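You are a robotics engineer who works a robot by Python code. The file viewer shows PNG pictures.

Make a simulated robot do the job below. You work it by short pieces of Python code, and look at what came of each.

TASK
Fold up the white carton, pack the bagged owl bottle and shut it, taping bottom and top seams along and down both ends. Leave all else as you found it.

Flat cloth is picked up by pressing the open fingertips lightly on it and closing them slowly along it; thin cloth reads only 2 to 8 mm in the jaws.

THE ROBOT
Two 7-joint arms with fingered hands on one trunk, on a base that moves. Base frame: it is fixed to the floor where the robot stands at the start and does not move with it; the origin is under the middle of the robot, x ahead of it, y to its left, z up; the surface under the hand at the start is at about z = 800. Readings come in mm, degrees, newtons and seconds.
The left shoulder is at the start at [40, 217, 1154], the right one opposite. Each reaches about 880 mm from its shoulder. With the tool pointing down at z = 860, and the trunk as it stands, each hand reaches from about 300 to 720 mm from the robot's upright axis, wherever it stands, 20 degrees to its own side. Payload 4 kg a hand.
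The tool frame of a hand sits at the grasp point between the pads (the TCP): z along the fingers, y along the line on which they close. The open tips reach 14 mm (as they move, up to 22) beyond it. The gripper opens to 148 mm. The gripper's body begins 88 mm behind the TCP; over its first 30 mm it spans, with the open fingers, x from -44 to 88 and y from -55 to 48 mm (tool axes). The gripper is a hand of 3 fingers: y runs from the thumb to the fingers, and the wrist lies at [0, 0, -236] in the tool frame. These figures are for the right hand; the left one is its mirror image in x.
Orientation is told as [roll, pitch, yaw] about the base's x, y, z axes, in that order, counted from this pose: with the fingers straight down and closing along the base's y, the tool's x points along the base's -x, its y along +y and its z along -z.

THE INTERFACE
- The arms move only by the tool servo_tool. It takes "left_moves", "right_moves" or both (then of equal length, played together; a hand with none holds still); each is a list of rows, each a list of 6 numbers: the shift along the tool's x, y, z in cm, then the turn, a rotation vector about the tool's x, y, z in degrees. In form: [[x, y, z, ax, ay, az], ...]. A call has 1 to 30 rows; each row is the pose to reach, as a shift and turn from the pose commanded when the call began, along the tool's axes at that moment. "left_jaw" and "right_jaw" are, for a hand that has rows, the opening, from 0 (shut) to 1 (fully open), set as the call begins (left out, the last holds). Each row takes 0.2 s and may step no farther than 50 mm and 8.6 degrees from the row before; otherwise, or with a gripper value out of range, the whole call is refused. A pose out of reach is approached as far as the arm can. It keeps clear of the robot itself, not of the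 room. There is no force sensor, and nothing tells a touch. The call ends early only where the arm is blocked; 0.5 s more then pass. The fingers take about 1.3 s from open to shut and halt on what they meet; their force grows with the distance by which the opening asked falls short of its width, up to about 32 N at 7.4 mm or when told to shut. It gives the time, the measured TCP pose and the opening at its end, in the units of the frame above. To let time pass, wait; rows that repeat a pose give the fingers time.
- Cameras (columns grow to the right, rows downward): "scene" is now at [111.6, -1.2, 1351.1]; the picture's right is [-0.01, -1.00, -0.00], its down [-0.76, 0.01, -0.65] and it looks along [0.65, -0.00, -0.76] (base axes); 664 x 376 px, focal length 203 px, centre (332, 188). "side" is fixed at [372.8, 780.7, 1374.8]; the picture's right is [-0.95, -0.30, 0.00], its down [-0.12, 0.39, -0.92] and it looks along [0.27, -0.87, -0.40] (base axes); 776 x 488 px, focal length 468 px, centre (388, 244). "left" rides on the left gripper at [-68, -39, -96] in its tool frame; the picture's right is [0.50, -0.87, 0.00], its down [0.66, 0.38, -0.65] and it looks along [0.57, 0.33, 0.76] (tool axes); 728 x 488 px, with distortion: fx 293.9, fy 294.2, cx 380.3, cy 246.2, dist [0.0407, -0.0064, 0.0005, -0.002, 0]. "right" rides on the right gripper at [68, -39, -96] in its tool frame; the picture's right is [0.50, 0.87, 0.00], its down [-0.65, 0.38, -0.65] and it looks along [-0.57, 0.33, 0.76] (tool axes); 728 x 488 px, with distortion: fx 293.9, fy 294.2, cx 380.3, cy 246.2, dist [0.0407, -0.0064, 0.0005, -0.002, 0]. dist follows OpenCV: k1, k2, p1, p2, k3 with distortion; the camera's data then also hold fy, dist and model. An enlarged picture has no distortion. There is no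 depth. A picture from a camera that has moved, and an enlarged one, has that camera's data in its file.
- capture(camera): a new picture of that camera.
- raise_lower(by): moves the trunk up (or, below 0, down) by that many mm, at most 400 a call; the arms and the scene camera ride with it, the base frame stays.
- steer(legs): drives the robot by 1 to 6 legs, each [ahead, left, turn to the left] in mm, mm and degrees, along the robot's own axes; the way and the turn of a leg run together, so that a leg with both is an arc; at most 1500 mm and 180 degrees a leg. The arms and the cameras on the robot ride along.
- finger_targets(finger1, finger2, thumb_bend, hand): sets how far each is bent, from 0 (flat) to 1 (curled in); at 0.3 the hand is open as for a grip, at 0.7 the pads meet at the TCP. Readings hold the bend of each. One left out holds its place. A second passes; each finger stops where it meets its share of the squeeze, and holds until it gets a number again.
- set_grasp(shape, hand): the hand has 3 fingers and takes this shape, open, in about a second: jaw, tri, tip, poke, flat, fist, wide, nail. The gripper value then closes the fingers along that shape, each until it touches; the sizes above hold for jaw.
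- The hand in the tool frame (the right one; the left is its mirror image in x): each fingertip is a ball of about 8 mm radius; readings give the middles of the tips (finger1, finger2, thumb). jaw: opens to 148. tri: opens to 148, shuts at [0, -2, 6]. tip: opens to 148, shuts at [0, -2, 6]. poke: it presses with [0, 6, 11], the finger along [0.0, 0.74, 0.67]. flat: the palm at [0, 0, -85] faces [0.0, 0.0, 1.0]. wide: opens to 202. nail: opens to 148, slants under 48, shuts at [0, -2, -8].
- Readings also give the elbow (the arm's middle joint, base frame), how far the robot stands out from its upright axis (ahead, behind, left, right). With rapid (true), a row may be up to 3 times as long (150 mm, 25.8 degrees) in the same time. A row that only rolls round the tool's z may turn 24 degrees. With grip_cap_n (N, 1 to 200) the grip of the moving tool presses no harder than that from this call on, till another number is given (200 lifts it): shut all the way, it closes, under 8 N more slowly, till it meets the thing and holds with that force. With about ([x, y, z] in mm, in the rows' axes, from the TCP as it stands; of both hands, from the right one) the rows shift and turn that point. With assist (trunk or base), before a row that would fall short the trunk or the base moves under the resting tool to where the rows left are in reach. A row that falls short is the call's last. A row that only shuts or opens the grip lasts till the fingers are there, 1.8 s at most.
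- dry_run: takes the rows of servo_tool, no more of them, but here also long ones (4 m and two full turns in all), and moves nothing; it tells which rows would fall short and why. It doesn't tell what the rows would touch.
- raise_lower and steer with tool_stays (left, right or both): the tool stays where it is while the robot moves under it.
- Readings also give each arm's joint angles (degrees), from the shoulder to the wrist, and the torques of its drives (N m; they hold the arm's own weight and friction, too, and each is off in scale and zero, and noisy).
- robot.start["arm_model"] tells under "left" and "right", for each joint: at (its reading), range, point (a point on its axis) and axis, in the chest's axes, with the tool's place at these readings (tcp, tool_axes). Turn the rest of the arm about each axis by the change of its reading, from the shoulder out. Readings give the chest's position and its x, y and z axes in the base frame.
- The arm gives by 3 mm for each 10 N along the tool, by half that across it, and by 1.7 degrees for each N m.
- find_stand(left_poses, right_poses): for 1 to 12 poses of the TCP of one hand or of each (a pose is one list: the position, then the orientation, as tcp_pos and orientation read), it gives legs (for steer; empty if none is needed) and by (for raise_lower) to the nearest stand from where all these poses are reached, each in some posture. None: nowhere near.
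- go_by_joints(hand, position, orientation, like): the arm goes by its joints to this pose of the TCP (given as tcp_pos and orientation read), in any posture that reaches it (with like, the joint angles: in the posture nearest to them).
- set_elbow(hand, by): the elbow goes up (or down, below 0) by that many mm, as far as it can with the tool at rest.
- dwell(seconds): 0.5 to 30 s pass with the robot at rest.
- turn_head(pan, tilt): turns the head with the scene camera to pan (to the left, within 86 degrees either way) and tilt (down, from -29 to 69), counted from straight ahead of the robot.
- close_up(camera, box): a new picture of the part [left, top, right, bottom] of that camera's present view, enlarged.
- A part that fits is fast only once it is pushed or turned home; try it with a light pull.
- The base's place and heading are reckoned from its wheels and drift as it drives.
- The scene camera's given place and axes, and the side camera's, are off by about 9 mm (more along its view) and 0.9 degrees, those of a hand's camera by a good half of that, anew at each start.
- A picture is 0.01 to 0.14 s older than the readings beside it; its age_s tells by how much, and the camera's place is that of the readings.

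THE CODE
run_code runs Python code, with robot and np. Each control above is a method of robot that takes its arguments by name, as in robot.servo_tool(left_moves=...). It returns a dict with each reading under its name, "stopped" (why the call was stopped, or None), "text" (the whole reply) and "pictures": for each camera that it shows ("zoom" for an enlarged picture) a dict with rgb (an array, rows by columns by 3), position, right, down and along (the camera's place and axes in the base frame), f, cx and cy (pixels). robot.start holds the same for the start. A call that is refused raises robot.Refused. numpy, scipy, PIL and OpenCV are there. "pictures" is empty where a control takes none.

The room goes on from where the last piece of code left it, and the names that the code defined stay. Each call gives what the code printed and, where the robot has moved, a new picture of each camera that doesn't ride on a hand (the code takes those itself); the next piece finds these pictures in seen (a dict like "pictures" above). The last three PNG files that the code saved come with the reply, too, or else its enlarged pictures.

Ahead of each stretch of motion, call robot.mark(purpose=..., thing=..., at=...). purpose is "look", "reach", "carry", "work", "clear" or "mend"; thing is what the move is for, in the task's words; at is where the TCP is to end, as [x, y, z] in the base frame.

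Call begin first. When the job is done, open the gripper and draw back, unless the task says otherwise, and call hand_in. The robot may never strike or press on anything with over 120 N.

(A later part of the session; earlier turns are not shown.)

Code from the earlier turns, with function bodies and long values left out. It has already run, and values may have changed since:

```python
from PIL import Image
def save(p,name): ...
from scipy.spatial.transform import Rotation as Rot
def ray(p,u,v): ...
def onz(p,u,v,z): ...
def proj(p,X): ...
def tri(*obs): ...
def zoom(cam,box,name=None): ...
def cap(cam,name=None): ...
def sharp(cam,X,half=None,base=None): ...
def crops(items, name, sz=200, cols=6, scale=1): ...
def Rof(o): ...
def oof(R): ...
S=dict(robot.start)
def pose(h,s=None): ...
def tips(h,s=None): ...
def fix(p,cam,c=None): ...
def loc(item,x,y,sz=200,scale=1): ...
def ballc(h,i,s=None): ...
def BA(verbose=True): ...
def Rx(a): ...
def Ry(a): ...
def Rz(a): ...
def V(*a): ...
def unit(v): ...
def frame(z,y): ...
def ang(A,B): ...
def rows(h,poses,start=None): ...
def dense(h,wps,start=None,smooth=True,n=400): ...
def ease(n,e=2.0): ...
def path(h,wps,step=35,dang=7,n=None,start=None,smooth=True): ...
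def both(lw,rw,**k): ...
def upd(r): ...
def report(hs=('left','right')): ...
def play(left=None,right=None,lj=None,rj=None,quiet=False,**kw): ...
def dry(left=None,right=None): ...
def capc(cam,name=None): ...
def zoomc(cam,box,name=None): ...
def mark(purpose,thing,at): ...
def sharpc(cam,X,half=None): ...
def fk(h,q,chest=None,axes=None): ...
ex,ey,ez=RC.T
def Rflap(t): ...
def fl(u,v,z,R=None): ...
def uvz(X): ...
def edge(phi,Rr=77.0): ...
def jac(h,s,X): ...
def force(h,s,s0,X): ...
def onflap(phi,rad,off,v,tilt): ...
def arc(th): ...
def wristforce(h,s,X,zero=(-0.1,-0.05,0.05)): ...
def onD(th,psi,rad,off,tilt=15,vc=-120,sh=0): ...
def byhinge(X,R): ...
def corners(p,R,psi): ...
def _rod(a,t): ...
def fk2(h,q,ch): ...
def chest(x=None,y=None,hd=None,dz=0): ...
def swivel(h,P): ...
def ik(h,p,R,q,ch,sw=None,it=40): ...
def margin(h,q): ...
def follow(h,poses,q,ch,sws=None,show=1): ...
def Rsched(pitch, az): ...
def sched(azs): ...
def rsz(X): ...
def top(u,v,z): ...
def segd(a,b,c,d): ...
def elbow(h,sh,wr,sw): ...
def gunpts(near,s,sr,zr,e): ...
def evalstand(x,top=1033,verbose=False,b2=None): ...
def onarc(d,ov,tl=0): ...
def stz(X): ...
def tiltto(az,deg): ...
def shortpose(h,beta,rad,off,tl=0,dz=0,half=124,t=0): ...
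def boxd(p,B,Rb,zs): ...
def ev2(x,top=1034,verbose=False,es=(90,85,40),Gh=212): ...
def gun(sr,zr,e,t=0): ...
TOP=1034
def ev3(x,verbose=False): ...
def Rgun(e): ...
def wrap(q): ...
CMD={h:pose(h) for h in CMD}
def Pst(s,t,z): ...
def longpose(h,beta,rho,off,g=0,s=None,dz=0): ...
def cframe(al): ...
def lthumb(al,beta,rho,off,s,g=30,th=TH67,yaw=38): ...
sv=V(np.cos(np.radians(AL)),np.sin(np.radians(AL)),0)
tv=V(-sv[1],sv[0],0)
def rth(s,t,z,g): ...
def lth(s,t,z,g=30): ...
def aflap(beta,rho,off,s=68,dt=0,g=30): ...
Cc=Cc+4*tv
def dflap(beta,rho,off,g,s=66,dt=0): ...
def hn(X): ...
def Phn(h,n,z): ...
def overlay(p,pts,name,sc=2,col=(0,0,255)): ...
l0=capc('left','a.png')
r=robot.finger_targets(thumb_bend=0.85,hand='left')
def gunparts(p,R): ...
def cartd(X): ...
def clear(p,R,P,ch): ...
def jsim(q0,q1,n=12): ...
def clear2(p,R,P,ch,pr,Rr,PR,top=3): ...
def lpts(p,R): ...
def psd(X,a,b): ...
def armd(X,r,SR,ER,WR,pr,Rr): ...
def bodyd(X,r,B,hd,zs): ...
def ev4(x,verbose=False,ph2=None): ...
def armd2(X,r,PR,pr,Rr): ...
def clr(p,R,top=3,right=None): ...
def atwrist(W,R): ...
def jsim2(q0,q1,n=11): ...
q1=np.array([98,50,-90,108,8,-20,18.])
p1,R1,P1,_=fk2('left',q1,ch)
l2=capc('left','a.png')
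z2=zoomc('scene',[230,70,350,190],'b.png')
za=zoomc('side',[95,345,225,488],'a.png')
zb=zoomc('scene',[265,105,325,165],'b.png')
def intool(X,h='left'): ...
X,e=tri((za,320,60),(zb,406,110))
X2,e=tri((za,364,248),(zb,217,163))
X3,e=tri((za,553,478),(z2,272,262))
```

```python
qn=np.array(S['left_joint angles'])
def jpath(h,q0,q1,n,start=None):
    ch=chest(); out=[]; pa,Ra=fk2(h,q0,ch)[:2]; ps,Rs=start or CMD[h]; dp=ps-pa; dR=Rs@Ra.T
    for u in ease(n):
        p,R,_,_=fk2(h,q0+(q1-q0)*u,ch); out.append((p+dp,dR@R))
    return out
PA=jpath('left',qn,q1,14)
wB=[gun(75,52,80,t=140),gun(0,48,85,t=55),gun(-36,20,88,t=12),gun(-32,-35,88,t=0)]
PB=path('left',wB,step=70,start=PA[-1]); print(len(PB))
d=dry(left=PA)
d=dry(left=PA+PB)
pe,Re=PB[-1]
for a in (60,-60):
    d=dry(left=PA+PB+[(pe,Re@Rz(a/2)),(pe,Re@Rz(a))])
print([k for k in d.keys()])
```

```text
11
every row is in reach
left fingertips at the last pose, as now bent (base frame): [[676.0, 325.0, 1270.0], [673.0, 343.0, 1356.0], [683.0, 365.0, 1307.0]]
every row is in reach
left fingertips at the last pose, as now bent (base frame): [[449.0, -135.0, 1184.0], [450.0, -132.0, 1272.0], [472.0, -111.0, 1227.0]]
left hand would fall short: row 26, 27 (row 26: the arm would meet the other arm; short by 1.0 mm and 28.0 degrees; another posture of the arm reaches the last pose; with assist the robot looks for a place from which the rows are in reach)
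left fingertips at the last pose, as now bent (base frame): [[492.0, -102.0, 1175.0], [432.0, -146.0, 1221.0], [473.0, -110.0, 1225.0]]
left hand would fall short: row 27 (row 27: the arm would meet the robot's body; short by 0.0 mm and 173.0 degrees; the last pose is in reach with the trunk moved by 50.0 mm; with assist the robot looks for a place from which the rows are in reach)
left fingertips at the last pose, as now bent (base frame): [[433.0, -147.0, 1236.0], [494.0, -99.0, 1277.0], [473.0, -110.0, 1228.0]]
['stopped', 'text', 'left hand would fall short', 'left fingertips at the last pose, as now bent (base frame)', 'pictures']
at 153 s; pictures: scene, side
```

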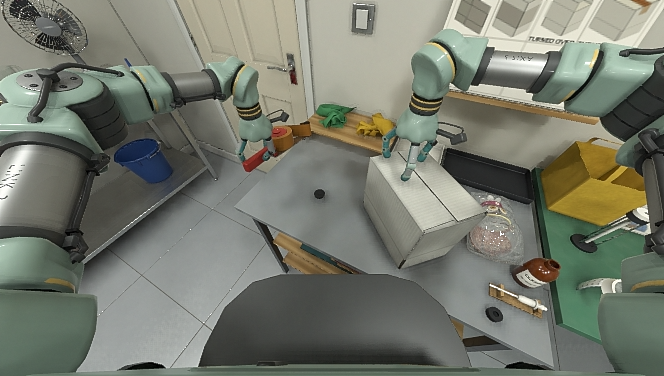

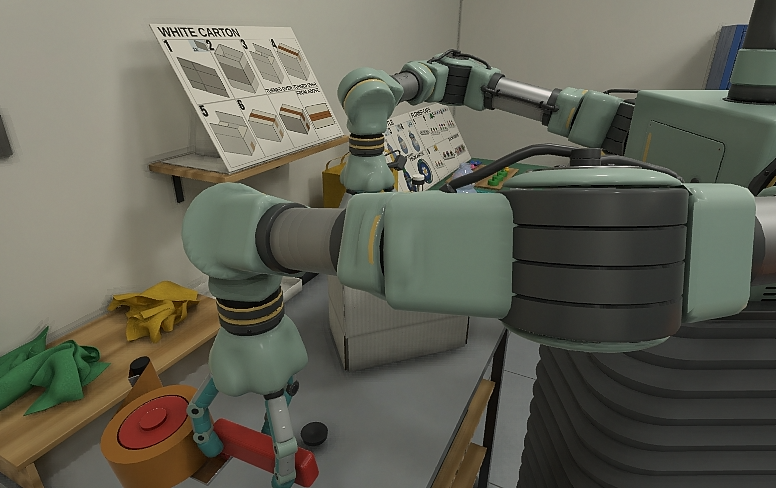

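```python
print([round(np.linalg.norm(r[3:])) for r in rows('left',PA+PB)])
pe,Re=PB[3]
for a in (75,-75):
    d=dry(left=PA+PB[:4]+[(pe,Re@Rz(a*k/5)) for k in range(1,6)])
```

```text
[4, 15, 29, 43, 57, 72, 88, 103, 118, 134, 149, 164, 174, 178, 177, 174, 170, 165, 161, 157, 155, 153, 152, 151, 151]
every row is in reach
left fingertips at the last pose, as now bent (base frame): [[572.0, 222.0, 1263.0], [518.0, 163.0, 1300.0], [549.0, 207.0, 1310.0]]
left hand would fall short: row 20, 21, 22, 23 (row 20: joint 5 at its end (1 is at the shoulder); short by 1.0 mm and 55.0 degrees; another posture of the arm reaches the last pose; with assist the robot looks for a place from which the rows are in reach)
left fingertips at the last pose, as now bent (base frame): [[522.0, 169.0, 1342.0], [578.0, 237.0, 1350.0], [550.0, 207.0, 1314.0]]
at 153 s; pictures: scene, side
```

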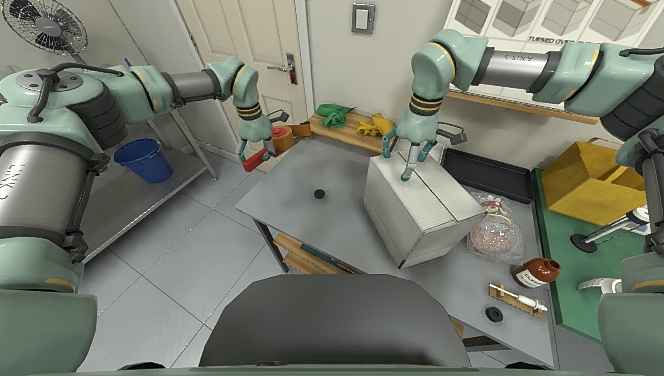

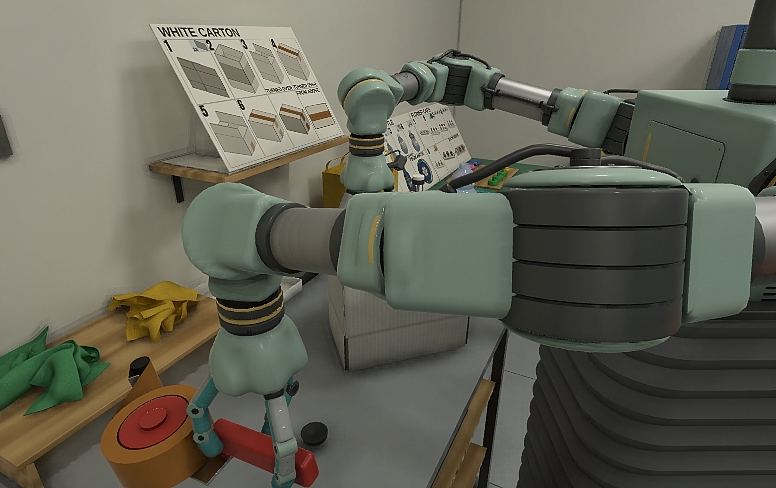

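```python
def rows(h,poses,start=None):
    p0,Rr=CMD[h] if start is None else start; out=[]; prev=np.zeros(3)
    for p,R in poses:
        v=Rot.from_matrix(Rr.T@R).as_rotvec(degrees=True); a=np.linalg.norm(v)
        if a>90:
            w=v*(1-360/a)
            if np.linalg.norm(w-prev)<np.linalg.norm(v-prev): v=w
        prev=v; out.append(list(map(float,np.r_[Rr.T@(p-p0)/10,v])))
    return out
PA=jpath('left',qn,q1,10)
PB=path('left',wB,n=7,start=PA[-1])
st=[gun(-4,-55,88),gun(-4,0,88),gun(20,10,82)]
d=dry(left=PA+PB+st)
st2=[gun(*x) for x in [(60,10,72),(100,10,64),(140,10,58),(180,10,52),(220,10,46),(252,10,40),(260,-20,40),(260,-55,40),(260,-55,60)]]
hold2=rth(40,-55,TOP+10,35)
n1=len(PA+PB+st)
d=dry(left=PA+PB+st+st2,right=[CMD['right']]*n1+[hold2]*len(st2))
pe,Re=st2[5]
for a in (120,-120):
    d=dry(left=PA+PB+st+st2[:6]+[(pe+V(0,150,100),Re)]+[(pe+V(0,150,100),Re@Rz(a*k/3)) for k in range(1,4)],right=[CMD['right']]*n1+[hold2]*10)
```

```text
every row is in reach
left fingertips at the last pose, as now bent (base frame): [[505.0, -91.0, 1233.0], [514.0, -83.0, 1320.0], [532.0, -64.0, 1272.0]]
every row is in reach
left fingertips at the last pose, as now bent (base frame): [[753.0, 99.0, 1164.0], [787.0, 127.0, 1240.0], [789.0, 134.0, 1186.0]]
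right fingertips at the last pose, as now bent (base frame): [[600.0, -6.0, 1087.0], [668.0, 47.0, 1087.0], [671.0, -28.0, 1045.0]]
left hand would fall short: row 27, 28, 29, 30 (row 27: the arm is stretched; short by 52.0 mm and 0.0 degrees; no clear posture reaches the last pose from here; it does with the base 100.0 mm ahead and 0.0 to the left; it does with the tool turned by [8.0, 6.0, 28.0] degrees about the base axes; with assist the robot looks for a place from which the rows are in reach)
left fingertips at the last pose, as now bent (base frame): [[861.0, 333.0, 1257.0], [795.0, 284.0, 1287.0], [834.0, 319.0, 1302.0]]
right fingertips at the last pose, as now bent (base frame): [[600.0, -6.0, 1087.0], [668.0, 47.0, 1087.0], [671.0, -28.0, 1045.0]]
left hand would fall short: row 27, 28, 29, 30 (row 27: the arm is stretched; short by 52.0 mm and 0.0 degrees; no clear posture reaches the last pose from here; it does with the base 100.0 mm ahead and 0.0 to the left; it does with the tool turned by [14.0, 11.0, 25.0] degrees about the base axes; with assist the robot looks for a place from which the rows are in reach)
left fingertips at the last pose, as now bent (base frame): [[858.0, 331.0, 1353.0], [870.0, 341.0, 1267.0], [836.0, 320.0, 1304.0]]
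right fingertips at the last pose, as now bent (base frame): [[600.0, -6.0, 1087.0], [668.0, 47.0, 1087.0], [671.0, -28.0, 1045.0]]
at 153 s; pictures: scene, side
```

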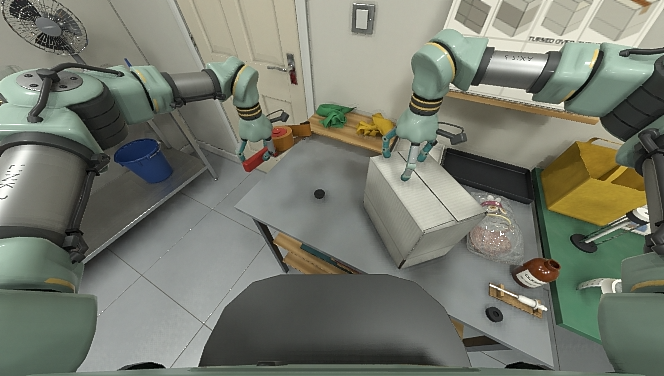

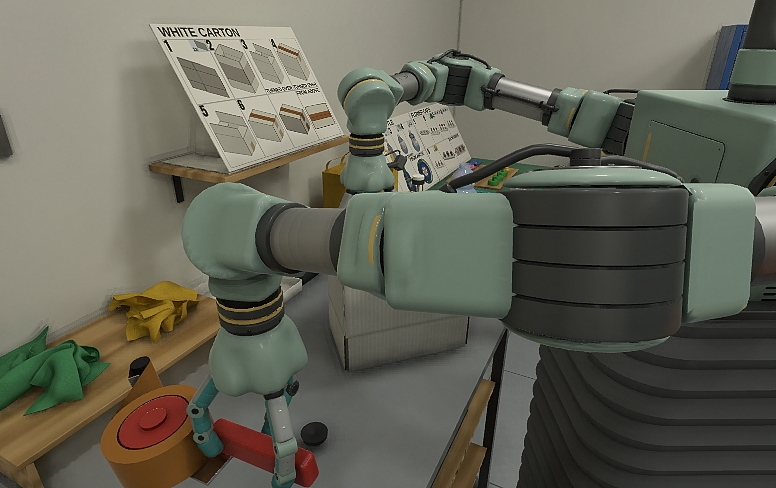

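```python
PA=jpath('left',qn,q1,10)
wAll=[PA[1],PA[3],PA[5],PA[7],(PA[9][0]+V(-25,-15,0),PA[9][1]),gun(75,52,80,t=140),gun(10,48,85,t=65)]
L=path('left',wAll,step=42,dang=8); print(len(L))
print(min(clr(p,R)[0][1] for p,R in L),[clr(p,R)[0] for p,R in L[::4]])
d=dry(left=L)
if 'every row is in reach' in d['text']:
    play(left=L); report(['right'])
    print(S['left_bend'],[np.round(intool(x),1) for x in tips('left')],S['chest position'])
    l3=capc('left','a.png')
```

```text
36
12 [('table', 57), ('wall', 111), ('wall', 118), ('hand', 126), ('hand', 128), ('hand', 152), ('hand', 117), ('hand', 77), ('cart', 29)]
every row is in reach
left fingertips at the last pose, as now bent (base frame): [[450.0, -52.0, 1269.0], [455.0, -46.0, 1356.0], [475.0, -26.0, 1310.0]]
left tcp [ 477.5  -25.4 1309.7] err [ 0.6 -0.1  0.1] rot err [-0.3 -0.1 -0.1] gap 40.1 J [101, 11, -80, 139, 34, -67, 24] elbow [ 393.  433. 1304.]
right tcp [ 648.5   44.4 1049.2] err [-3.4  3.3  5.2] rot err [-0.2 -0.1 -0.2] gap 84.0 J [104, 37, -101, 98, -112, 104, 98] elbow [ 554. -220. 1302.]
[0.44, 0.45, 0.75] [array([-45.2,  34.4,   4.9]), array([43.7, 36.2,  5.5]), array([0.3, 3. , 0.9])] [106.6, 60.9, 1229.2]
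at 163 s; pictures: scene, side, a.png
```

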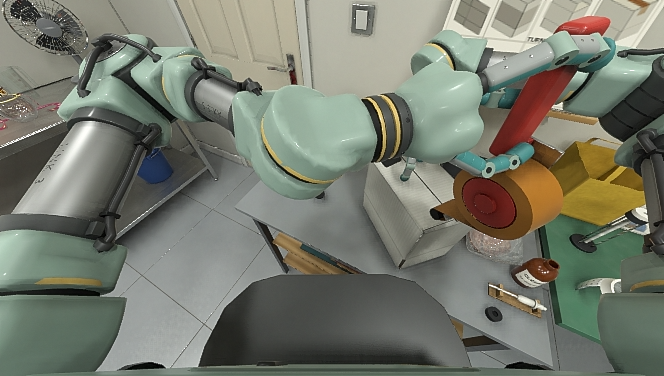

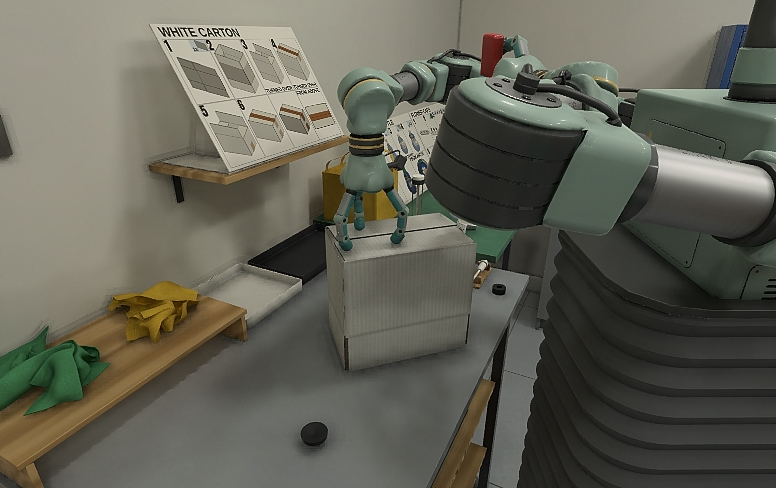

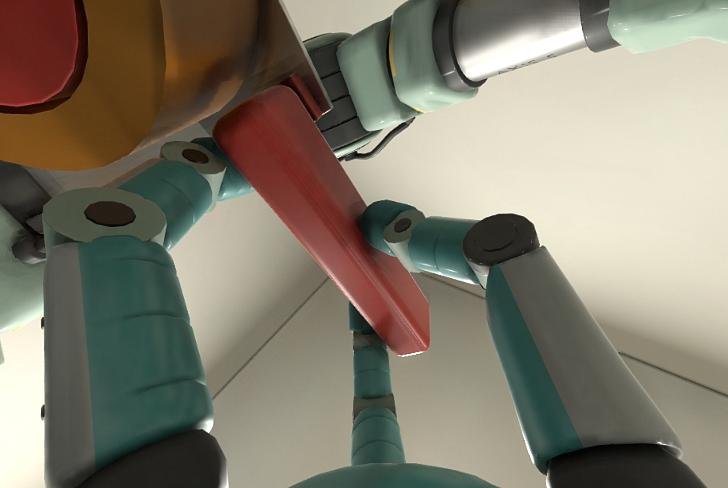

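```python
za=zoomc('scene',[385,150,575,280],'a.png'); zb=zoomc('side',[315,195,495,380],'b.png'); rr=capc('right','c.png')
```

```text
at 163 s; pictures: a.png, b.png, c.png
```

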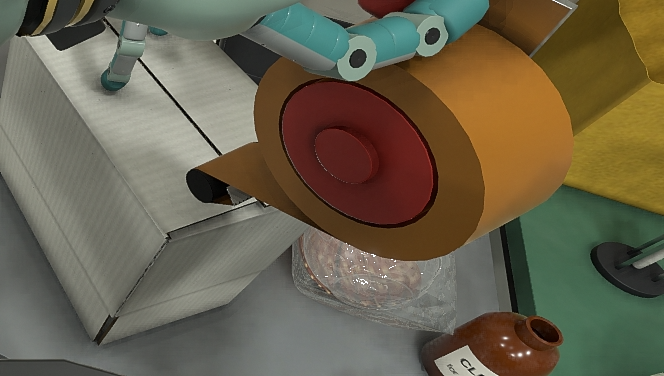

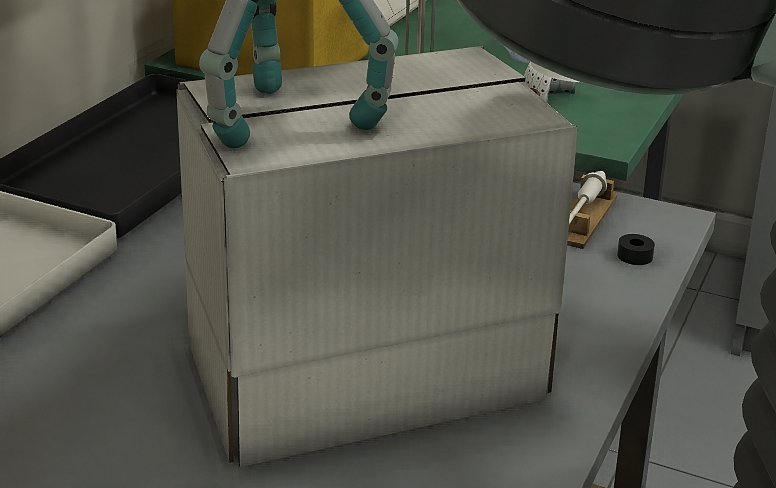

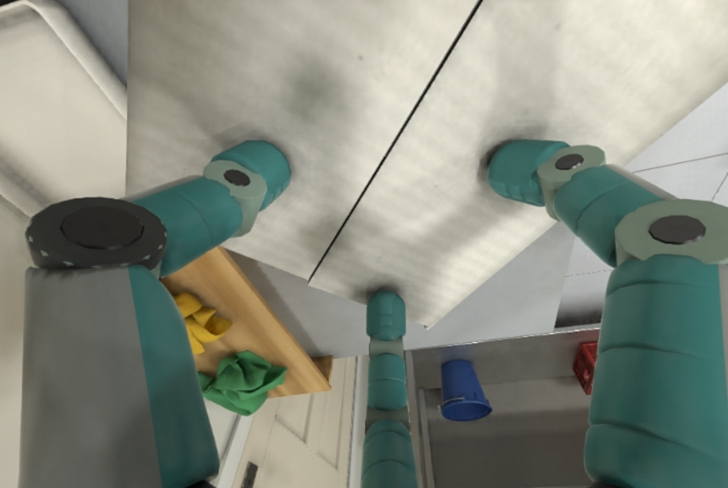

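```python
from scipy.optimize import least_squares
# gun model in (h,n,w): w along tool z, 0 at the tape's mid plane
pc=hn(onz(l0,346,94,802.5)); print('plate corner',pc)
b1=hn(onz(l0,436,343,841)); b2=hn(onz(l0,462,334,838)); print('butt',b1,b2)
GM=dict(roller=V(0,0,-25.5),hub=V(105,60,-30),pc=V(pc[0],pc[1],25.5),b1=V(b1[0],b1[1],-13))
rim=[V(105+54*np.cos(a),60+54*np.sin(a),-25) for a in np.linspace(0,2*np.pi,181)]
def fitgun(obs,rimobs,x0=None):
    p,R=pose('left')
    def W(x,m): return p+R@(x[:3]+Rot.from_rotvec(x[3:],degrees=True).as_matrix()@m)
    def res(x):
        r=[]
        for pic,k,u,v,w in obs:
            o,d=ray(pic,u,v); X=W(x,GM[k]); e=(X-o)-((X-o)@d)*d; r+=list(e*w)
        for pic,u,v in rimobs:
            o,d=ray(pic,u,v); X=np.array([W(x,m) for m in rim[::2]])-o; e=np.linalg.norm(X-np.outer(X@d,d),axis=1); r.append(e.min()*.5)
        g=x[:3]+Rot.from_rotvec(x[3:],degrees=True).as_matrix()@V(226,32,0)
        r+=[(g[0]-0)*.3,(g[1]-17.5)*.3,(g[2]-3)*.2]
        return np.array(r)
    s=least_squares(res,x0 if x0 is not None else np.r_[-226,-15,10,0,0,0.],diff_step=None); print(np.round(s.x,1),np.round(s.fun,1)); return s.x
xg=fitgun([(za,'roller',201,185,1),(za,'hub',343,154,1),(l3,'pc',332,107,1),(l3,'b1',402,355,.7)],[(za,255,115),(za,484,195),(za,410,261),(za,300,215),(l3,60,171),(l3,164,60)])
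for nm,X in [('seam far',onz(rr,309,284,1037)),('seam rr',onz(rr,481,0,1037)),('seam side near',onz(zb,524,80,1037)),('seam scene',onz(za,221,156,1037)),('seam scene2',onz(za,139,57,1037)),('AB',onz(za,166,239,1031)),('AB side',onz(zb,576,127,1031)),('AC',onz(zb,225,178,1031)),('CD',onz(zb,178,84,1031)),('BD flap',onz(zb,483,48,1033)),('AB foot',onz(za,96,343,801)),('BD foot',onz(za,229,303,801)),('AB low',onz(za,117,316,882))]: print(nm,np.round(stz(X),1))
print(stz(tri((rr,309,287),(zb,201,126))[0]),tri((rr,309,287),(zb,201,126))[1])
```

```text
plate corner [179.6  15.8 802.5]
butt [295.5  33.9 841. ] [299.   20.3 838. ]
[-223.2  -21.8   20.     3.1    4.5    2.6] [ 1.1  0.9  0.5 -1.5 -0.4 -1.2 -0.3 -0.1 -0.   1.3  0.9  0.5  0.5  0.9
  0.4  1.1  0.2  0.5  0.2  1.   0.3]
seam far [ 119.8    2.5 1037. ]
seam rr [  -9.1    1.6 1037. ]
seam side near [-120.5    7.8 1037. ]
seam scene [ -77.    3. 1037.]
seam scene2 [  40.6    0.5 1037. ]
AB [-122.5   84.1 1031. ]
AB side [-121.4   84.7 1031. ]
AC [ 127.8   82.5 1031. ]
CD [ 120.7  -82.3 1031. ]
BD flap [-126.3  -73.8 1033. ]
AB foot [-121.5   77.7  801. ]
BD foot [-131.8  -79.2  801. ]
AB low [-123.8   79.5  882. ]
[ 124.6    4.3 1034. ] [0.6, 0.6]
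at 163 s; pictures: none, as the robot has not moved
```

```python
Cc=Cc+2.5*tv-0.8*sv; TOP=1034.5; HL=125.2
GT=xg[:3].copy(); GRot=Rot.from_rotvec(xg[3:],degrees=True).as_matrix()
KTH=5800.; KH=1.5; KN=2.3; WG=3.0; E_CAL=85-2.6
def gunF(sr,zr,e,Fs=0,Fz=0,t=0,yaw=-1.2):
    # hand pose that brings the roller's centre to (sr,zr) with the handle at e under the force (Fs,Fz) on the roller
    er=np.radians(e); h2=np.array([np.cos(er),np.sin(er)]); n2=np.array([-np.sin(er),np.cos(er)])
    r=-226*h2-32*n2; F=np.array([Fs,Fz]); ec=np.radians(E_CAL)
    M=r[0]*F[1]-r[1]*F[0]+WG*(116*(np.cos(er)-np.cos(ec))+18*(np.sin(er)-np.sin(ec)))
    G=np.array([sr,zr])-r-(F@h2)/KH*h2-(F@n2)/KN*n2
    e2=er-M/KTH; h2=np.array([np.cos(e2),np.sin(e2)]); n2=np.array([-np.sin(e2),np.cos(e2)]); ro=G-226*h2-32*n2
    R=Rz(yaw)@Rgun(np.degrees(e2))@GRot.T
    return (Cc+(ro[0]-HL)*sv+t*tv+(TOP+ro[1])*ez-R@GT,R)
def lpts(p,R):
    ro=p+R@GT; Rg=R@GRot; h=Rg[:,0]; n=Rg[:,1]; z=R[:,2]; o=[]
    for k in (170,210,250,285): o.append((ro+k*h+32*n,18))
    for a in np.linspace(0,2*np.pi,9)[:-1]: o.append((ro+(105+28*np.cos(a))*h+(60+28*np.sin(a))*n,36))
    o.append((ro+10*n,32))
    for f in (V(52,40,-15),V(-52,40,-15),V(52,40,-45),V(-52,40,-45),V(0,-40,-45)): o.append((p+R@f,16))
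    o+= [(p-120*z,58),(p-175*z,45),(p-236*z,58),(p+R@V(-68,-39,-100),28)]
    return np.array([a for a,b in o]),np.array([b for a,b in o],float)
def gstate():
    p,R=pose('left'); X=stz(p+R@GT); Rg=R@GRot; h=Rg[:,0]; T=[intool(x) for x in tips('left')]
    print('roller (rigid) sr,t,zr',np.round([X[0]+HL,X[1],X[2]-TOP],1),'e',round(np.degrees(np.arctan2(h[2],h@sv)),1),'tips',np.round(T,1).tolist(),'dy',round(T[1][1]-T[0][1],1))
gstate()
CMD['left']=(CMD['left'][0]+V(.3,0,0),CMD['left'][1])
w=[gunF(-32,22,86,t=16),gunF(-34,-30,88),gunF(-22,-58,88),gunF(-12,-60,88),gunF(-12,-60,87,Fs=-2.0)]
for p,R in w: print(np.round(p),clr(p,R,4))
L=path('left',w[:3],step=26); L2=path('left',w[3:],step=9,start=L[-1]); print(len(L),len(L2))
d=dry(left=L+L2+[gunF(-12,-30,87,-2.5,-1.5),gunF(-12,0,87,-2.5,-1.5),gunF(-8,9,84,-3,3),gunF(20,12,78,-1.5,7)])
```

```text
roller (rigid) sr,t,zr [15.2 42.8 51.1] e 87.6 tips [[-45.2, 34.4, 4.9], [43.7, 36.2, 5.5], [0.3, 3.0, 0.9]] dy 1.8
[ 473.  -86. 1282.] [('cart', 10), ('up', 20), ('elb', 69), ('fore', 72)]
[ 475. -104. 1230.] [('cart', 8), ('up', 16), ('elb', 54), ('fore', 64)]
[ 484.  -97. 1202.] [('cart', -4), ('up', 25), ('plat', 37), ('elb', 58)]
[ 492.  -91. 1200.] [('cart', -14), ('up', 32), ('plat', 35), ('fore', 57)]
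[ 496.  -88. 1201.] [('cart', -32), ('up', 33), ('plat', 38), ('fore', 56)]
8 2
every row is in reach
left fingertips at the last pose, as now bent (base frame): [[514.0, -71.0, 1228.0], [529.0, -68.0, 1314.0], [546.0, -49.0, 1267.0]]
at 163 s; pictures: scene, side
```

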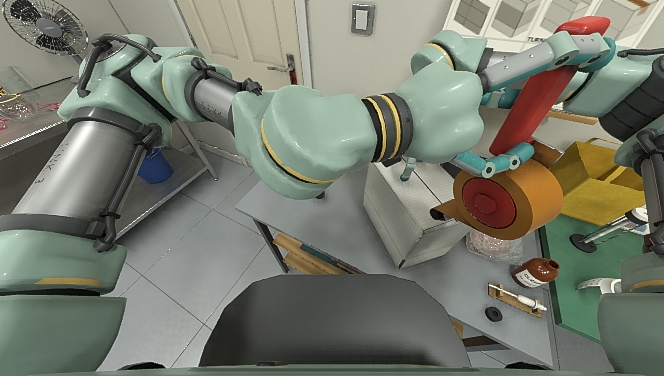

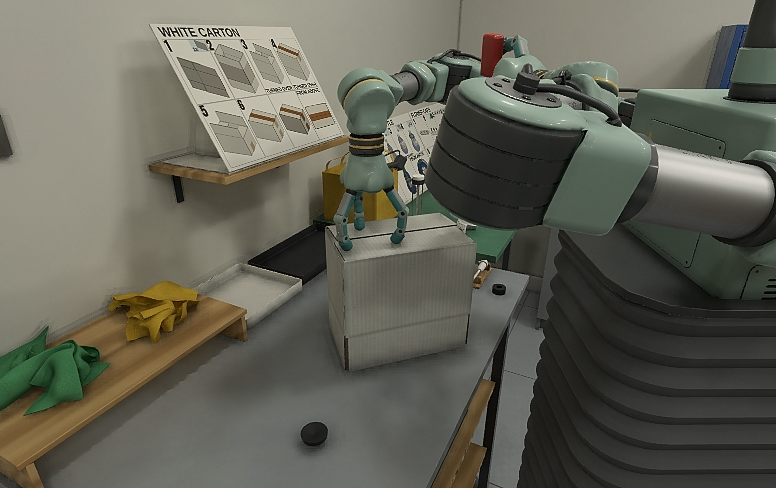

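```python
E_CAL=87.6
w=[gunF(-32,22,86,t=16),gunF(-33,-30,88),gunF(-22,-58,88)]
L=path('left',w,step=26)
mark('carry','tape gun',w[-1][0])
play(left=L); gstate()
za=zoomc('scene',[385,175,535,295],'a.png'); l4=capc('left','b.png')
p,R=pose('left')
overlay(za,[p+R@(GT+GRot@GM['roller']),p+R@(GT+GRot@GM['hub'])]+[Pst(-HL,t,TOP+z) for t in (-25,0,25) for z in (0,-30,-60)],'a.png')
```

```text
left tcp [ 482.8  -95.  1202.5] err [-1.3  1.9  0.9] rot err [-0.  -0.2  0.2] gap 40.1 J [89, 1, -91, 131, 21, -65, 20] elbow [ 424.  371. 1225.]
roller (rigid) sr,t,zr [-21.1   1.6 -57.1] e 88.2 tips [[-45.2, 34.4, 4.9], [43.7, 36.2, 5.5], [0.3, 3.0, 0.9]] dy 1.8
at 167 s; pictures: scene, side, b.png, a.png
```

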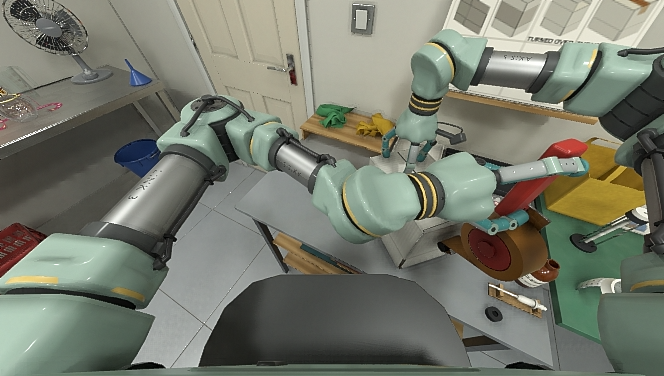

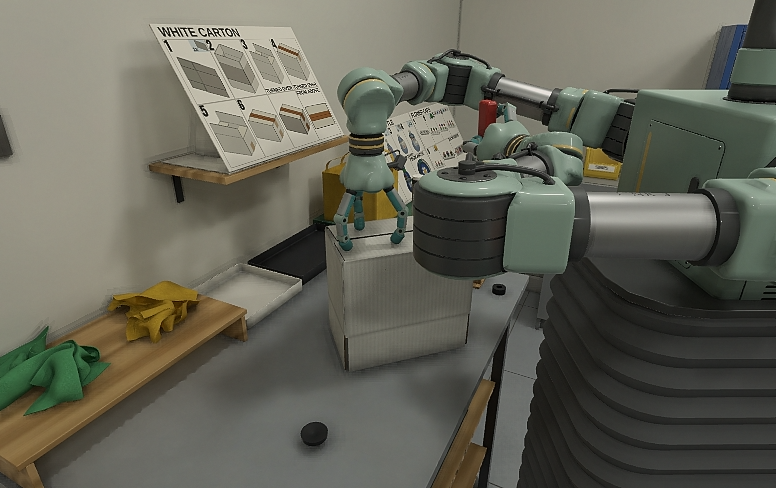

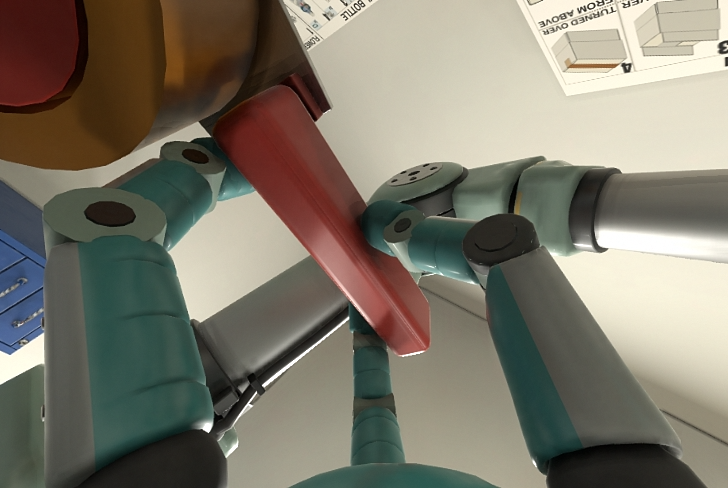

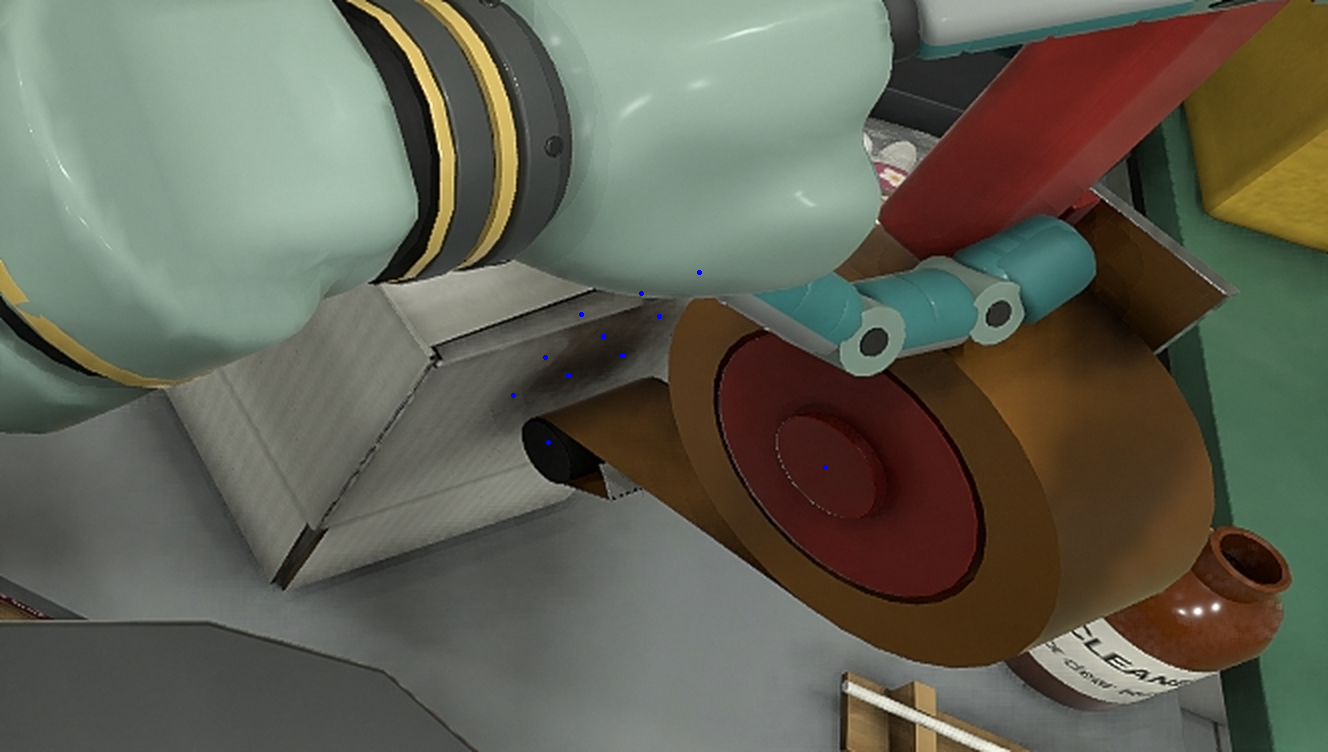

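```python
Sw0=dict(S)
mark('work','tape gun on the bottom seam',gunF(-12,0,87,-2.5,-1.5)[0])
L=path('left',[gunF(-12,-61,88,t=-1),gunF(-12,-61,87,Fs=-2.6,t=-1)],n=5)
play(left=L); gstate(); print(force('left',S,Sw0,pose('left')[0]+pose('left')[1]@GT))
za=zoomc('scene',[385,175,535,295],'a.png')
L=path('left',[gunF(-12,-30,87,-2.6,-1,t=-1)],n=4)
play(left=L); gstate(); print(force('left',S,Sw0,pose('left')[0]+pose('left')[1]@GT))
zb=zoomc('scene',[385,175,535,295],'b.png'); report(['right'])
```

```text
left tcp [ 495.8  -88.4 1201.2] err [-0.7 -0.3  0.4] rot err [-0.7  0.6 -0.2] gap 41.2 J [91, 2, -92, 130, 19, -61, 17] elbow [ 423.  383. 1231.]
roller (rigid) sr,t,zr [  7.6  -1.5 -57.7] e 91.9 tips [[-44.5, 37.7, 4.9], [45.1, 32.0, 5.2], [0.0, 2.7, 0.4]] dy -5.7
(array([-1.3, -2.6, -1.3]), [0.83, -1.16, 0.41, -0.38, 0.2, -0.09, -0.01])
left tcp [ 494.9  -87.9 1233.9] err [-1.6  0.2  1.4] rot err [-0.3  0.6 -0.2] gap 41.5 J [97, 2, -90, 130, 24, -60, 18] elbow [ 421.  379. 1274.]
roller (rigid) sr,t,zr [  9.    0.7 -24.8] e 92.3 tips [[-44.5, 37.7, 4.9], [45.1, 32.0, 5.2], [0.0, 2.7, 0.4]] dy -5.7
(array([-2.2, -2.3, -0.4]), [0.69, 0.25, 0.44, -0.9, 0.18, -0.01, 0.09])
right tcp [ 648.6   44.2 1049.2] err [-3.3  3.1  5.2] rot err [-0.2 -0.1 -0.1] gap 83.9 J [104, 37, -101, 98, -112, 105, 97] elbow [ 560. -222. 1300.]
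at 170 s; pictures: scene, side, a.png, b.png
```

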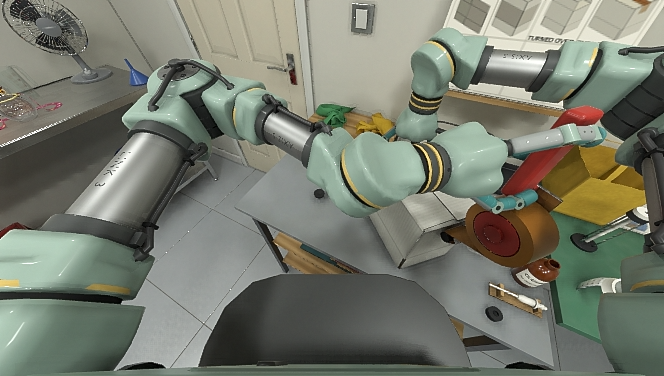

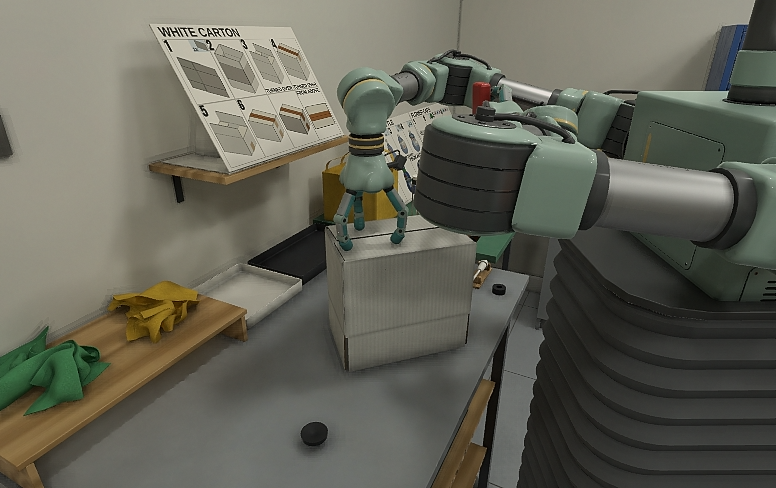

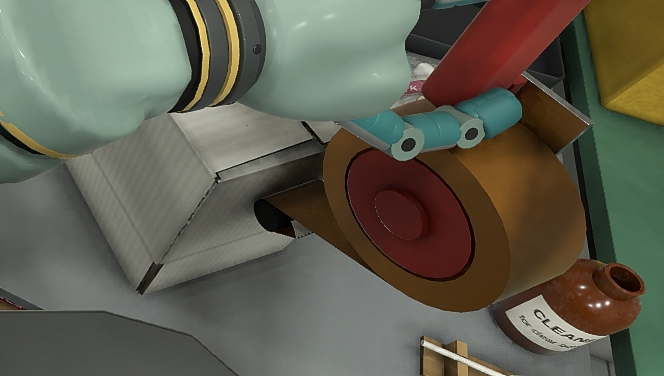

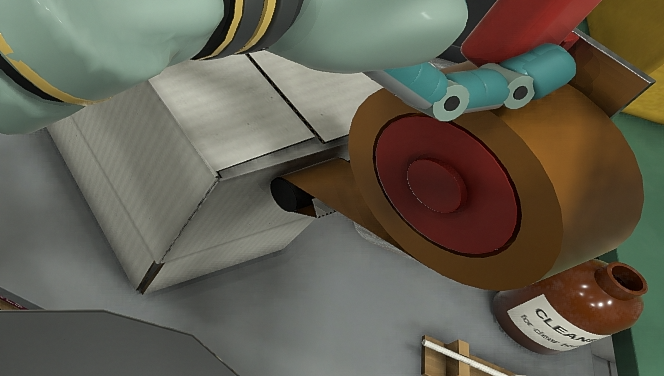

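```python
za=zoomc('scene',[425,215,485,260],'a.png'); zb=zoomc('side',[145,20,345,175],'b.png'); l5=capc('left','c.png')
```

```text
at 170 s; pictures: a.png, b.png, c.png
```

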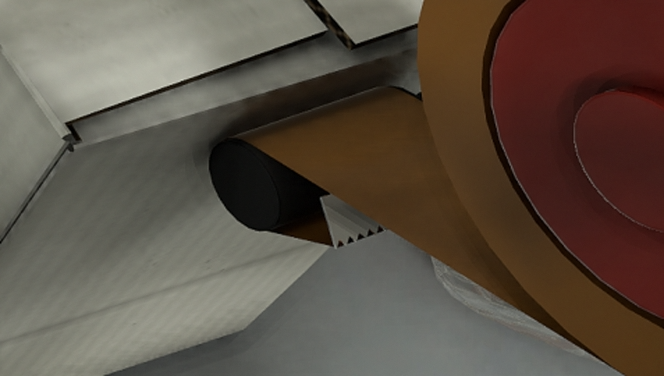

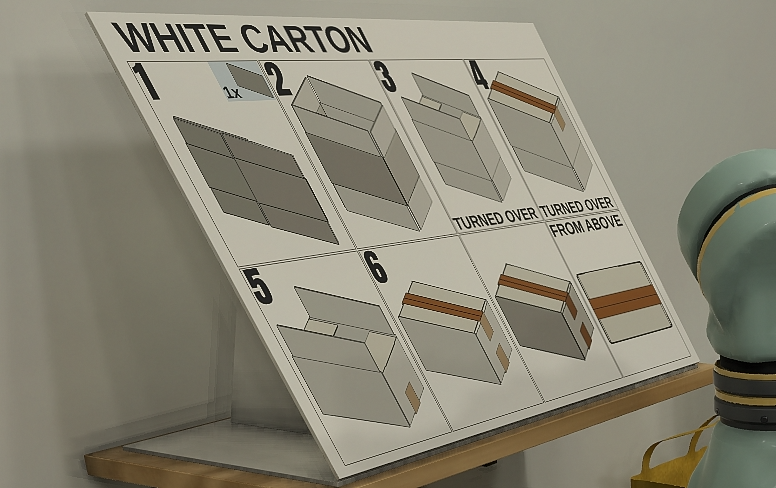

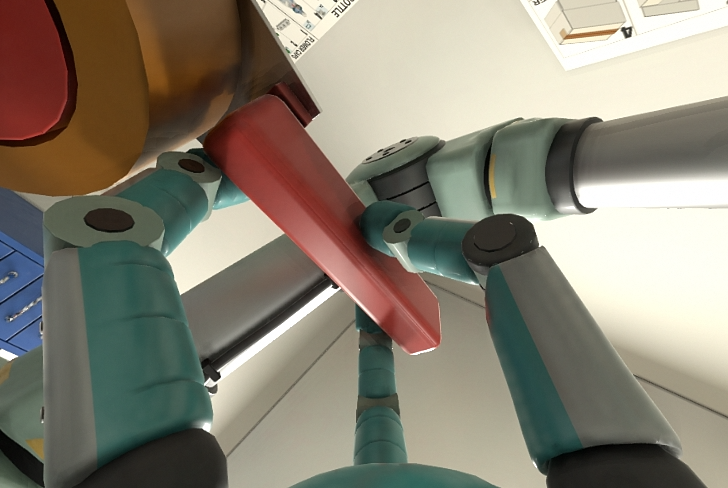

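```python
mark('mend','tape gun on the bottom seam',gunF(-12,-62,88,-5,0)[0])
L=path('left',[gunF(-12,-55,88,-2.6,t=-1,yaw=-2.5),gunF(-12,-63,88,-3.2,t=-1,yaw=-3),gunF(-12,-63,88,Fs=-5.2,t=-1,yaw=-3)],step=12,dang=2.5); print(len(L))
d=dry(left=L)
if 'every row is in reach' in d['text']:
    play(left=L); gstate(); print(force('left',S,Sw0,pose('left')[0]+pose('left')[1]@GT))
    za=zoomc('scene',[420,215,480,260],'a.png'); l5=capc('left','b.png')
```

```text
7
every row is in reach
left fingertips at the last pose, as now bent (base frame): [[465.0, -105.0, 1153.0], [465.0, -114.0, 1241.0], [489.0, -89.0, 1201.0]]
left tcp [ 490.7  -88.3 1201. ] err [-2.3 -0.1  0.1] rot err [-1.3  1.3 -0.2] gap 42.1 J [94, 3, -94, 130, 17, -59, 14] elbow [ 422.  383. 1250.]
roller (rigid) sr,t,zr [ 26.9  -0.7 -54.7] e 97.9 tips [[-42.0, 41.7, 4.5], [44.7, 28.0, 5.4], [-0.0, 2.7, 0.4]] dy -13.7
(array([-2.8, -3.1, -0.6]), [-0.19, -0.45, 0.63, -0.26, 0.15, -0.11, 0.02])
at 171 s; pictures: scene, side, a.png, b.png
```

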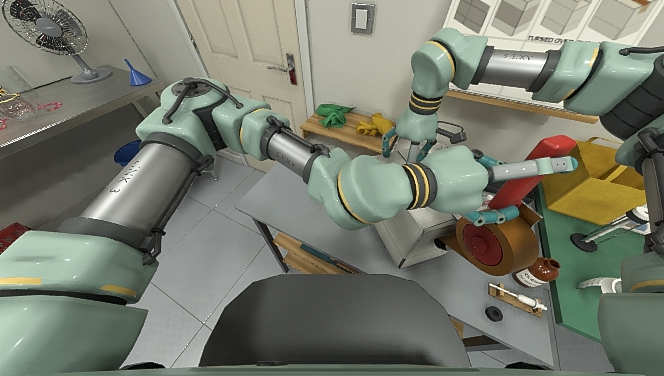

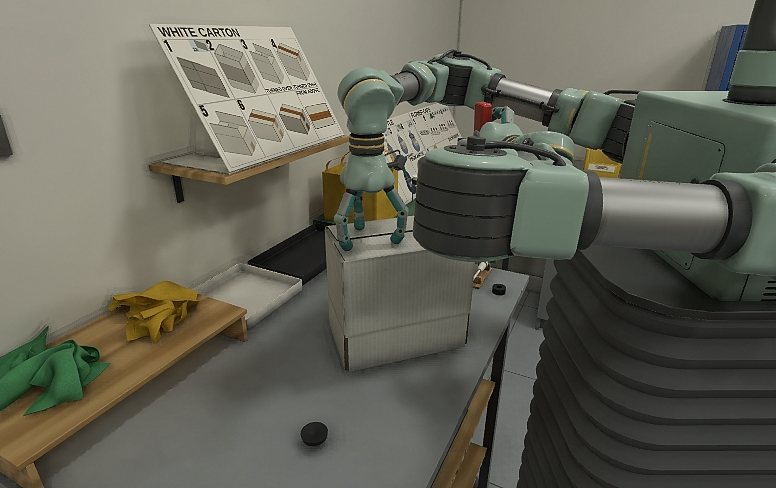

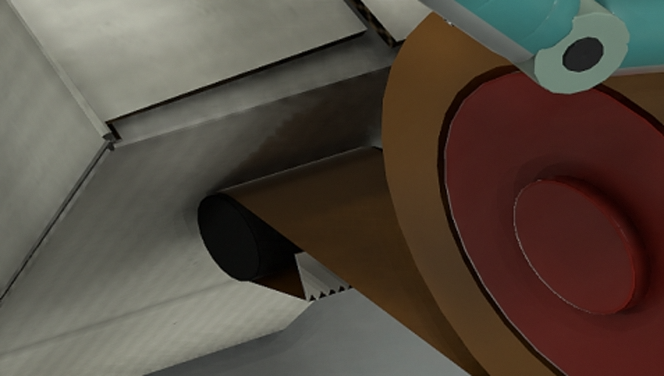

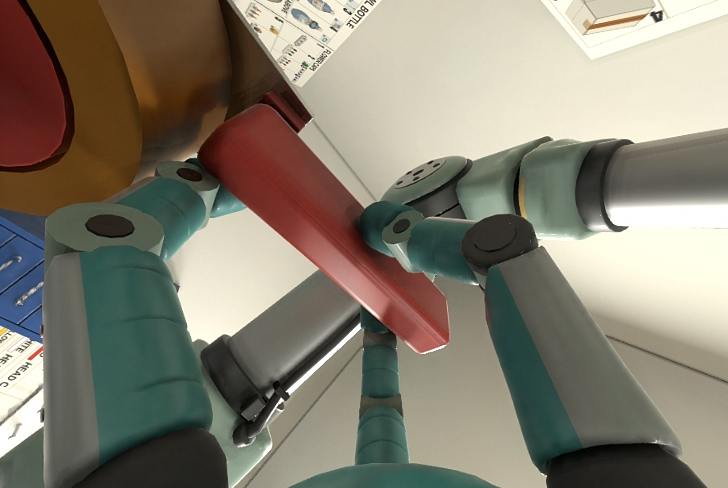

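```python
L=path('left',[gunF(-12,-38,88,Fs=-5.6,Fz=-.5,t=-1,yaw=-3)],n=4)
play(left=L); gstate(); print(force('left',S,Sw0,pose('left')[0]+pose('left')[1]@GT))
za=zoomc('scene',[420,212,484,260],'a.png')
print(S['text'][-900:])
```

```text
left tcp [ 490.7  -89.  1225.3] err [-2.3 -1.1 -1.3] rot err [-1.   1.3 -0.4] gap 42.2 J [98, 3, -92, 130, 21, -58, 13] elbow [ 416.  382. 1276.]
roller (rigid) sr,t,zr [ 31.   -0.6 -29.5] e 99.1 tips [[-41.0, 43.1, 4.6], [45.7, 28.1, 4.2], [0.0, 2.7, 0.4]] dy -15.0
(array([-4.1, -2.6,  0.7]), [1.18, -0.09, 0.46, -0.94, 0.2, -0.02, 0.09])
ips: [[-71.2, 41.3, 6.5], [69.7, 40.6, 6.8], [0.3, -81.5, 6.3]]
left_joint angles: [106.7, 36.1, -86.0, 112.6, -113.4, 120.4, -53.0]
left_joint torques: [15.76, -1.04, 6.11, -1.41, -0.09, -0.02, 0.07]
left_elbow: [337.7, 408.0, 1246.2]
right_tcp_pos: [386.0, -237.1, 1075.3]
right_orientation: [-0.1, 0.1, 0.0]
right_finger_gap: 148.1
right_shape: jaw
right_bend: [0.3, 0.3, 0.3]
right_fingertips: [[71.2, 41.1, 6.6], [-71.5, 41.1, 6.4], [0.2, -82.5, 5.7]]
right_joint angles: [101.6, 50.5, -71.9, 121.1, -122.5, 139.5, 111.6]
right_joint torques: [13.77, -1.54, 5.42, -1.75, 0.06, 0.03, 0.08]
right_elbow: [286.5, -480.8, 1214.9]
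trunk travel left (down, up): [-325.0, 181.0]
robot x, y, heading: [-0.3, -0.1, -0.0]
stands out: [523.0, 276.0, 471.0, 552.0]
chest position: [4.6, -0.9, 1153.9]
chest axes: [[1.0, 0.0, -0.0043], [0.0, 1.0, 0.0004], [0.0043, -0.0004, 1.0]]
head pan, tilt: [-0.4, 49.4]
at 173 s; pictures: scene, side, a.png
```

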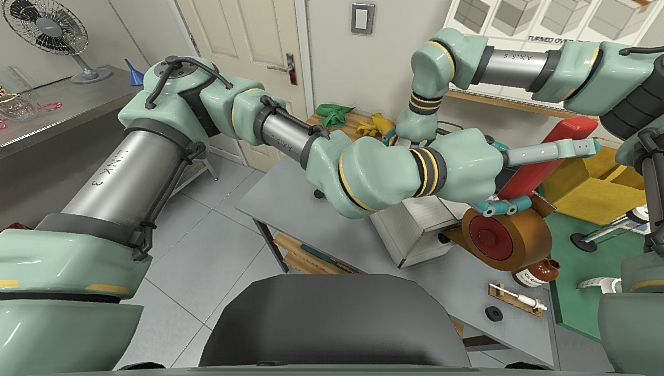

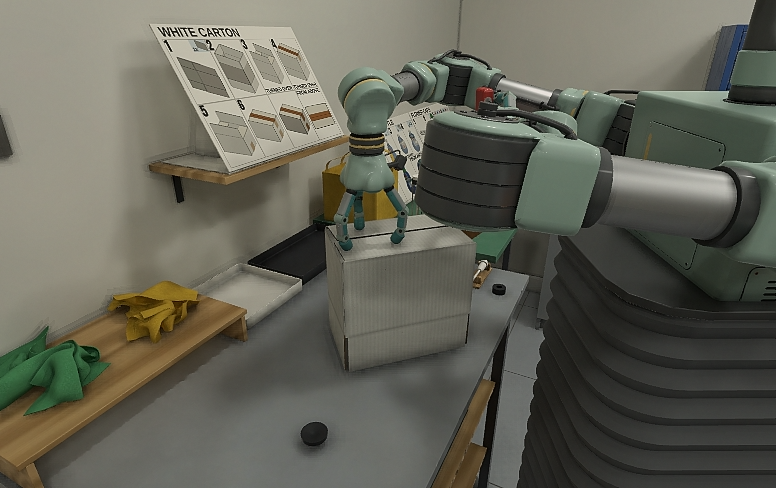

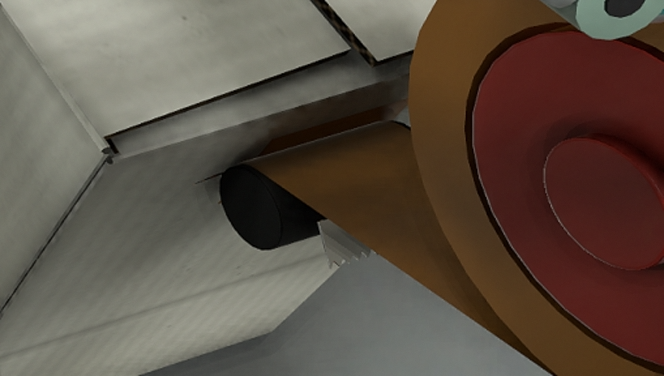

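```python
za=zoomc('scene',[428,222,472,252])
im=Image.fromarray(za['rgb']); a=np.asarray(im).astype(float); a=np.clip((a/255)**0.7*300,0,255).astype(np.uint8)
Image.fromarray(a).resize((1328,752),Image.BICUBIC).save('a.png')
def onwall(p,u,v,s0=None):
    o,d=ray(p,u,v); n=Rz(-2.6)@sv; X0=Pst(-HL if s0 is None else s0,0,0); return o+d*((X0-o)@n)/(d@n)
zz=zoomc('scene',[420,212,484,260])
for uv in [(197,182),(221,175),(115,158),(405,76)]: print(uv,np.round(stz(onwall(zz,*uv))-V(0,0,TOP),1))
overlay(zz,[Pst(-HL+t*0.045,t,TOP+z) for t in (-25,0,25) for z in (0,-20,-40,-60)],'b.png')
```

```text
(197, 182) [-123.7   33.3  -46.8]
(221, 175) [-124.1   25.1  -47. ]
(115, 158) [-121.8   75.3   -9.2]
(405, 76) [-126.1  -19.5  -12.4]
at 173 s; pictures: a.png, b.png
```

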